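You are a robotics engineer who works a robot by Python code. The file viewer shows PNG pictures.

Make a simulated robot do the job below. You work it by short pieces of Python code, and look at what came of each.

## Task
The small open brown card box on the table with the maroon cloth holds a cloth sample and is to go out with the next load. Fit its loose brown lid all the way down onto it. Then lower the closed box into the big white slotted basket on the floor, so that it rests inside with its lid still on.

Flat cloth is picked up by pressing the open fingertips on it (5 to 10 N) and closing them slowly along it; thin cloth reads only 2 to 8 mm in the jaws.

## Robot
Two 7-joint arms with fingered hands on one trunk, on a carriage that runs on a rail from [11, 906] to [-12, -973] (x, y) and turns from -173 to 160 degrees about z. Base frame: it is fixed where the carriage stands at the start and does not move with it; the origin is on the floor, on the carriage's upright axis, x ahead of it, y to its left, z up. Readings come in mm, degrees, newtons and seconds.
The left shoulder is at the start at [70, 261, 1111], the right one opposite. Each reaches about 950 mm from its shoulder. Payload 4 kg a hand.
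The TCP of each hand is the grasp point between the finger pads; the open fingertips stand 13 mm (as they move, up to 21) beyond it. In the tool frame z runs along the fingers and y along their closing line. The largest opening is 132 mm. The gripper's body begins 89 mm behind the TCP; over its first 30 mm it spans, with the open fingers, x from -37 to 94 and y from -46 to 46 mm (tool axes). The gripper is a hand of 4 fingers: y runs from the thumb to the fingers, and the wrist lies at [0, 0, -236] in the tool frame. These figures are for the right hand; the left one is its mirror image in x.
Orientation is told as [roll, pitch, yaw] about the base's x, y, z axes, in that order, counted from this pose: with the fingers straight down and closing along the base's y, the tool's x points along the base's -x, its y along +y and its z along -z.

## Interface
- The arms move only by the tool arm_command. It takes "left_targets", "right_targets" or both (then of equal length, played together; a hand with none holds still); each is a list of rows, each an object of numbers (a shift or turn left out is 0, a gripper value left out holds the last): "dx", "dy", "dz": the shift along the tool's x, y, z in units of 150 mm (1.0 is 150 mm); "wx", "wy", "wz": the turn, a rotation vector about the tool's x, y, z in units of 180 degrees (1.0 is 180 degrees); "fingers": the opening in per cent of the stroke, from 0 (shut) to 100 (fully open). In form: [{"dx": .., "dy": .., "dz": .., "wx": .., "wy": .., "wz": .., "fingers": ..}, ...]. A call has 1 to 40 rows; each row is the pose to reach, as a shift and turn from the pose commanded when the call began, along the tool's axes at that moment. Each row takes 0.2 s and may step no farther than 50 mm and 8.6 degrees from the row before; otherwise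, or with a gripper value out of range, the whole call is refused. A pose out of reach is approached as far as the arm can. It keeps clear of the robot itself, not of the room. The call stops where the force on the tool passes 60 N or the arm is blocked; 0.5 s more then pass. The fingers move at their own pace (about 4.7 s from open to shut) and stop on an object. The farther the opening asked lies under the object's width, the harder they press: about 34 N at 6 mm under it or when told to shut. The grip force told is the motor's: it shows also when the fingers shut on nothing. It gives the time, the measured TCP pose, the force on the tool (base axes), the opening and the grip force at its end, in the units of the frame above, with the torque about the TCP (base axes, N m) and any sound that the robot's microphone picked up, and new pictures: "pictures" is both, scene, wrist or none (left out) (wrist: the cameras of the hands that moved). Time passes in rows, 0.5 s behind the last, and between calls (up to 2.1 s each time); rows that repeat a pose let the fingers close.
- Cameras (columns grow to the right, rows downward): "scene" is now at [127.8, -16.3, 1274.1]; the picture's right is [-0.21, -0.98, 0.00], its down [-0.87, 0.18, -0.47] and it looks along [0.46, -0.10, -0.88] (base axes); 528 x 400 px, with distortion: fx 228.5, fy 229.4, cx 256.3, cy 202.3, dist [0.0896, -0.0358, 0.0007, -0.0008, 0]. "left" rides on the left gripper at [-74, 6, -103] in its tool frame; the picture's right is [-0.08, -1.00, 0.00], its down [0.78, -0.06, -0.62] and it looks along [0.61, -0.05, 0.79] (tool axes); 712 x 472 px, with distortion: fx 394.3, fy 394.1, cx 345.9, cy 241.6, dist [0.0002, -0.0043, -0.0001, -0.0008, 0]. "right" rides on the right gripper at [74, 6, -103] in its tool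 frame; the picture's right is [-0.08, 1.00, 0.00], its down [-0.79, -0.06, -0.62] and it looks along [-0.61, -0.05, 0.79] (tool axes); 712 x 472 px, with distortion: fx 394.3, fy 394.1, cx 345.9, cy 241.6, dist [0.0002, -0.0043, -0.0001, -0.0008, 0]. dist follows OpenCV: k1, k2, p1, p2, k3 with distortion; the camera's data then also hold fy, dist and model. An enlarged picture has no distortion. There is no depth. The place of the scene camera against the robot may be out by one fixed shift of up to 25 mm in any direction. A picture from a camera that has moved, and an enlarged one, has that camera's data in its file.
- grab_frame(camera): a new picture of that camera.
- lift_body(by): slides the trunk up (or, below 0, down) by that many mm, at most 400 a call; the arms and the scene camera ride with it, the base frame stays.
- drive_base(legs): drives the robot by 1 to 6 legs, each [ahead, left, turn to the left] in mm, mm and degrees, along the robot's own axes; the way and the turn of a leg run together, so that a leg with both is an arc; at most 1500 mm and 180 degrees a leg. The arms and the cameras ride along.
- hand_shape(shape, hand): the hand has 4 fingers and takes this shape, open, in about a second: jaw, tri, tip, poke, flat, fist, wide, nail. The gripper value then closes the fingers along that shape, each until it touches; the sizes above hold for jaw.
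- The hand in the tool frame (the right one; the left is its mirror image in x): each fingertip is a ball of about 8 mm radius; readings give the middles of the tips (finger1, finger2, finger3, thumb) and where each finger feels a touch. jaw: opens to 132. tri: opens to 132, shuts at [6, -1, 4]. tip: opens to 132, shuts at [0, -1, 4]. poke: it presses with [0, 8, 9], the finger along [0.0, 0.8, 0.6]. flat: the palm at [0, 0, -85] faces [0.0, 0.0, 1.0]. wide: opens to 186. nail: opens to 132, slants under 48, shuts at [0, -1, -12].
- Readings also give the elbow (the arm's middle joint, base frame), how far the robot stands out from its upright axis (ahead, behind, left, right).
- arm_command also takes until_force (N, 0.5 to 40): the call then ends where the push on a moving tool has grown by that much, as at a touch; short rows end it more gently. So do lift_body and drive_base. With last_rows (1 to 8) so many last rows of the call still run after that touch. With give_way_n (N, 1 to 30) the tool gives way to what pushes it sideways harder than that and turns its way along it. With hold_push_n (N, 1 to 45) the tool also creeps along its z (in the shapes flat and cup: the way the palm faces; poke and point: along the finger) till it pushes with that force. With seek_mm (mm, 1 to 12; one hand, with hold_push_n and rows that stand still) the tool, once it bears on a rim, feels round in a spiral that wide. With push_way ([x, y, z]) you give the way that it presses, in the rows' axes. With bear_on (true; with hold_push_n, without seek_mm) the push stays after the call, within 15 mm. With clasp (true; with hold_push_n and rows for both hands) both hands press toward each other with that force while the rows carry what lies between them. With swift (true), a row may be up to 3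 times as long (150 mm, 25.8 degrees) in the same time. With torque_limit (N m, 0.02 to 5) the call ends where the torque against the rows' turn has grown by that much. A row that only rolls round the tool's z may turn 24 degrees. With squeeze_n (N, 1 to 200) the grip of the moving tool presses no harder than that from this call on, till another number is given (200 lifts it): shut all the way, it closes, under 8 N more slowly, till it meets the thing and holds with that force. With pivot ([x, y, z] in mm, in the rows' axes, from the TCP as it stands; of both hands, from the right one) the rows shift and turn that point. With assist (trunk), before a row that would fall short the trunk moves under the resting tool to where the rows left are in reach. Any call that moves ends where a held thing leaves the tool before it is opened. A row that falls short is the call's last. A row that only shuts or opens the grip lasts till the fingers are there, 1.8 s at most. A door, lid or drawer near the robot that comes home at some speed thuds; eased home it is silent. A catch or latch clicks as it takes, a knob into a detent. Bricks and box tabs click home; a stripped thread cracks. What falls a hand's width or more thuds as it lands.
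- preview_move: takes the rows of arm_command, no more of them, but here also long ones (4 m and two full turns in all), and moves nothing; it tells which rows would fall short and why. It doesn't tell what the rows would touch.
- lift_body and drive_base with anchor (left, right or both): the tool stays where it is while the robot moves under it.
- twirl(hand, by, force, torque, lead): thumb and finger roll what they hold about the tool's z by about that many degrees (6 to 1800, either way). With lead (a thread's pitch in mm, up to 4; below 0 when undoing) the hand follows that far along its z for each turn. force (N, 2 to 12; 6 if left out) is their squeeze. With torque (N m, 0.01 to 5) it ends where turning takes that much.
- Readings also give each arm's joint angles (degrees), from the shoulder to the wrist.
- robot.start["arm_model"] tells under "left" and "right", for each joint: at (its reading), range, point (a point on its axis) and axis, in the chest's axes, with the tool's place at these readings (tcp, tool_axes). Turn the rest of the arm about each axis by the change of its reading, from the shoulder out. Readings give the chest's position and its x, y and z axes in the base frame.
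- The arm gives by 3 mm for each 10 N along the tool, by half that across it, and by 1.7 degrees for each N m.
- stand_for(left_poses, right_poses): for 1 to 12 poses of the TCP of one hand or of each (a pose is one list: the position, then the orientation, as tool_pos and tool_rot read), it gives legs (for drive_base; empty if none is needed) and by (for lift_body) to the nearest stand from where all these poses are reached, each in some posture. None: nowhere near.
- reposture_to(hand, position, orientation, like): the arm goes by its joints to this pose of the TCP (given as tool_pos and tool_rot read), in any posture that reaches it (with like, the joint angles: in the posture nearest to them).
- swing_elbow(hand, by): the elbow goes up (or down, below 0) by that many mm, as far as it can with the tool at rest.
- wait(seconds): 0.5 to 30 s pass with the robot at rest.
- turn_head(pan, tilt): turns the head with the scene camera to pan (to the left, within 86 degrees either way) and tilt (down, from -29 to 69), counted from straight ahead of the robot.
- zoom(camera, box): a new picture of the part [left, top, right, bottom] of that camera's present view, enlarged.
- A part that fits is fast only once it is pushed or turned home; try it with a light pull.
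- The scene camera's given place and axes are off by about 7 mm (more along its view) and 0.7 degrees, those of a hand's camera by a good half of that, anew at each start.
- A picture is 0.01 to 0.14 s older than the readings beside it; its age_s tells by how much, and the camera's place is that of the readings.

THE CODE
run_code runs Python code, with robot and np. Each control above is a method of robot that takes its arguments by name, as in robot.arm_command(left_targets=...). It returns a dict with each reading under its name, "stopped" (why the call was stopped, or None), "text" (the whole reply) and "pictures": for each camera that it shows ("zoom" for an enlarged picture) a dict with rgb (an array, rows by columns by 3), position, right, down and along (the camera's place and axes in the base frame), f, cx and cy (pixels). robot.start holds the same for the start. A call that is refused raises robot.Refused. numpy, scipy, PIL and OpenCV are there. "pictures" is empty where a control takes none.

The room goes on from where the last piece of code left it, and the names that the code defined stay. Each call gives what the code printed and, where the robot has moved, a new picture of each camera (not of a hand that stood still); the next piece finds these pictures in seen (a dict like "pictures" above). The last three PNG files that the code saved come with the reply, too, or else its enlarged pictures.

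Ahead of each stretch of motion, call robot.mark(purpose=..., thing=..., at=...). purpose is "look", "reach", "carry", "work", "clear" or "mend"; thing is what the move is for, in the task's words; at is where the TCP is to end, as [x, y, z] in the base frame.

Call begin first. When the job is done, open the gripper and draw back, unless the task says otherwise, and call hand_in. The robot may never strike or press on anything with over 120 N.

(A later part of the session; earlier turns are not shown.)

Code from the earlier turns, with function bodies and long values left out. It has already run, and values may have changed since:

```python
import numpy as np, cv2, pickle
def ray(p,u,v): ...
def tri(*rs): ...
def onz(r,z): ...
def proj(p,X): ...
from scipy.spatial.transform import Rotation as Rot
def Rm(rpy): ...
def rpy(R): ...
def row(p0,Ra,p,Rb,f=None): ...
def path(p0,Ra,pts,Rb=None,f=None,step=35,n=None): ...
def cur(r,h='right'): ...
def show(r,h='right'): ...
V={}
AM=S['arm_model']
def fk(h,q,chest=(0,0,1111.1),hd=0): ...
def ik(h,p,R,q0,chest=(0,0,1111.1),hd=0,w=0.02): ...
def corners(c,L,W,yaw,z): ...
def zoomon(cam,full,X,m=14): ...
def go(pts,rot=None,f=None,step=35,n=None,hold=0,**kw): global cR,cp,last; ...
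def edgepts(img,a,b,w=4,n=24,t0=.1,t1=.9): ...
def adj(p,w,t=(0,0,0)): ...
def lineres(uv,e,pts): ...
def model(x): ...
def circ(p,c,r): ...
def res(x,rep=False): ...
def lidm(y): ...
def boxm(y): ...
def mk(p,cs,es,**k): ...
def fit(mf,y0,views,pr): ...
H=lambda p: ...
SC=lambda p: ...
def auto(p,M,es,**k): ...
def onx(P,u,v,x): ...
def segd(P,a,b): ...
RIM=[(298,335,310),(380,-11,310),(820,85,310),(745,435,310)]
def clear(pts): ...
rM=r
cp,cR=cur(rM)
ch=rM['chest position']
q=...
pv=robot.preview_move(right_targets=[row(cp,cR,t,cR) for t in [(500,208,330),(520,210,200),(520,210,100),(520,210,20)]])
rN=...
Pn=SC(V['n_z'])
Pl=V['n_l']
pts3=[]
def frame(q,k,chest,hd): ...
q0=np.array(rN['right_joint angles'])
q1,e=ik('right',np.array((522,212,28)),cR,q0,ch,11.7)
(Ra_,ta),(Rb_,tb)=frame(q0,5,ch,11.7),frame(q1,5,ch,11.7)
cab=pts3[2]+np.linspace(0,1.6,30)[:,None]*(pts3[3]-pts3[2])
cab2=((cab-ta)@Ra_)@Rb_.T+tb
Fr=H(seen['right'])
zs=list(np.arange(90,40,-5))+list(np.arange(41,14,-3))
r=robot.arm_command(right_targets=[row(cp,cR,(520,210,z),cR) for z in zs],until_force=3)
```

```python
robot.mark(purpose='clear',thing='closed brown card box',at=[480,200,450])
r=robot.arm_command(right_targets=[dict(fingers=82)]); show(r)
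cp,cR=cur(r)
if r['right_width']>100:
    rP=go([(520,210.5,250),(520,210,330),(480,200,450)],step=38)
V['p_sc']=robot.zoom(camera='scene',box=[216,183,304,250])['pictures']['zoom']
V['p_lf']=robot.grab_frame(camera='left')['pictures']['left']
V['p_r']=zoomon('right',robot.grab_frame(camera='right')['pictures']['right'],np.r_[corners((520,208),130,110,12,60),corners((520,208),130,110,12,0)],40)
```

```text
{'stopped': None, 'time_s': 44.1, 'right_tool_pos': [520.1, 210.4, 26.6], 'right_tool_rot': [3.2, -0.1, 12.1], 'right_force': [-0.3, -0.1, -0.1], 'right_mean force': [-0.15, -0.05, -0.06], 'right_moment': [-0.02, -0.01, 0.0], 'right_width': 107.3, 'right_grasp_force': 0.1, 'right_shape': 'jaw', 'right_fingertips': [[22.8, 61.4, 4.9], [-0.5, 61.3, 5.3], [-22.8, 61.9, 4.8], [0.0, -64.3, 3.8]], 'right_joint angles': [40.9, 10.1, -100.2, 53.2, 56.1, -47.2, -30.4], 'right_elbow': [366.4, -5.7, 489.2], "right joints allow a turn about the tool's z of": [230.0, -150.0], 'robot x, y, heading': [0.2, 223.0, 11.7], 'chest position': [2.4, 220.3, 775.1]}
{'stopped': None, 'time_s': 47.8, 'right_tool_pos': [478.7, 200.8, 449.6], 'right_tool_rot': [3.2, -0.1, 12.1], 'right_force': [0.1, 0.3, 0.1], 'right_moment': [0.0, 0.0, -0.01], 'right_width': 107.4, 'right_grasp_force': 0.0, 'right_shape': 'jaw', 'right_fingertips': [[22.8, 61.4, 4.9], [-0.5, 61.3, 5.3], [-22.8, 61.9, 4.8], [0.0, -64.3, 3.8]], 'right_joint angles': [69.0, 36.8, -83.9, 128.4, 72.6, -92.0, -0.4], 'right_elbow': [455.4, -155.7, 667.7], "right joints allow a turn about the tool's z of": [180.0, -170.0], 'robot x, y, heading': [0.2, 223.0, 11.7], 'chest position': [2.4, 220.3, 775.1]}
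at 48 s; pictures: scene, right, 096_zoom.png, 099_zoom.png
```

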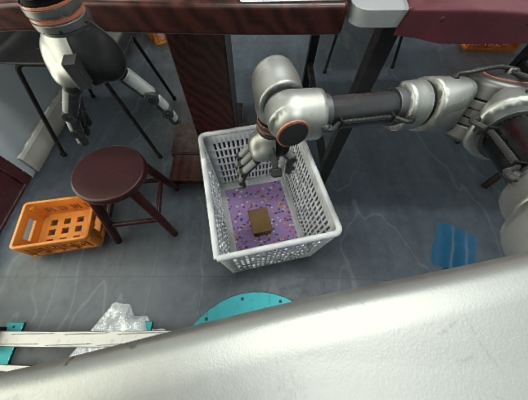

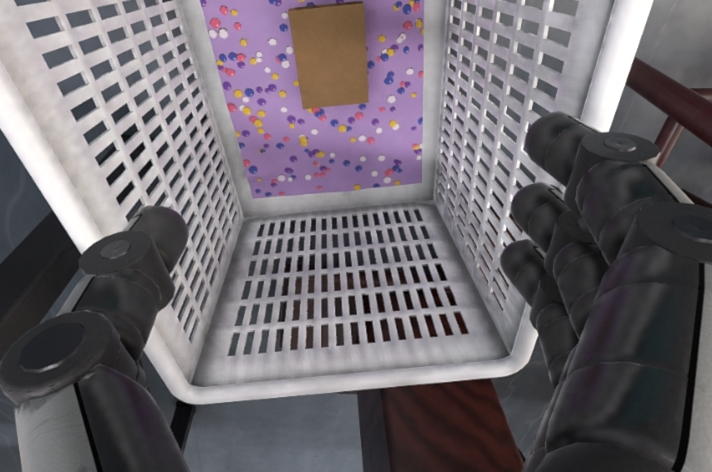

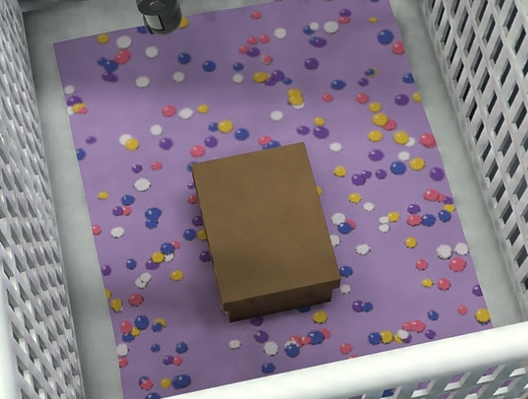

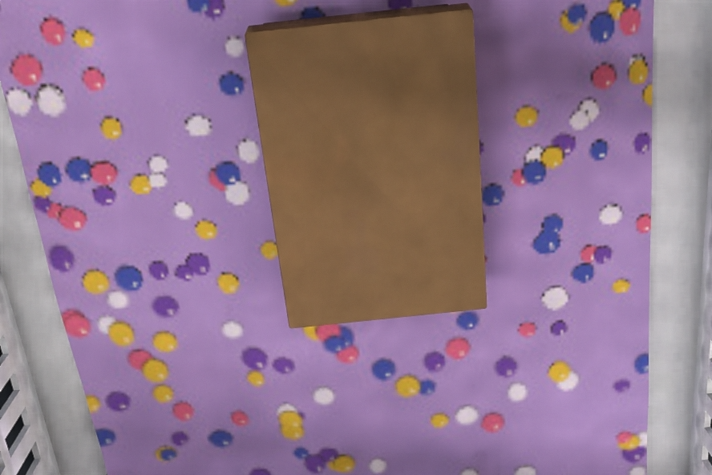

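```python
vr=mk(H(V['p_r']),{0:(473,9),1:(246,32),2:(289,328),3:(487,308)},[(1,2),(2,3),(3,0),(0,1)],w=3)
vs=mk(SC(V['p_sc']),{0:(222,304),1:(340,279),2:(304,142),3:(192,163)},[(1,2),(2,3),(3,0),(0,1)],w=3)
vbx=mk(SC(V['p_sc']),{4:(230,321),5:(331,301)},[(4,5)],w=3)
print(fit(lidm,np.array([521,209,42,0,0,12.5]),[vr],np.array([20,20,20,5,5,5])))
y,_=fit(lidm,np.array([521,209,42,0,0,12.5]),[vs],np.array([20,20,1,1,1,5])); print(y)
print('predicted box bottom if fully seated',proj(vs[0],boxm([y[0],y[1],y[2]+14.5,y[5]]))[4:6],'seen (230,321),(331,301)')
print('rim',[onz(ray(SC(seen['scene']),*a),310) for a in [(214,260),(340,233),(296,120),(198,134)]])
```

```text
(array([519.61, 207.59,  43.99,   0.06,   0.7 ,  12.52]), np.float64(0.23))
[521.84 209.47  42.33  -0.4    0.04  12.34]
predicted box bottom if fully seated [[227.84 321.96]
 [329.2  300.77]] seen (230,321),(331,301)
rim [array([293.18, 339.75, 310.  ]), array([371.18, -17.34, 310.  ]), array([824.79,  73.13, 310.  ]), array([754.55, 438.05, 310.  ])]
at 48 s; pictures: none, as the robot has not moved
```

Request:
hand_in()

```text
Handed in.
```

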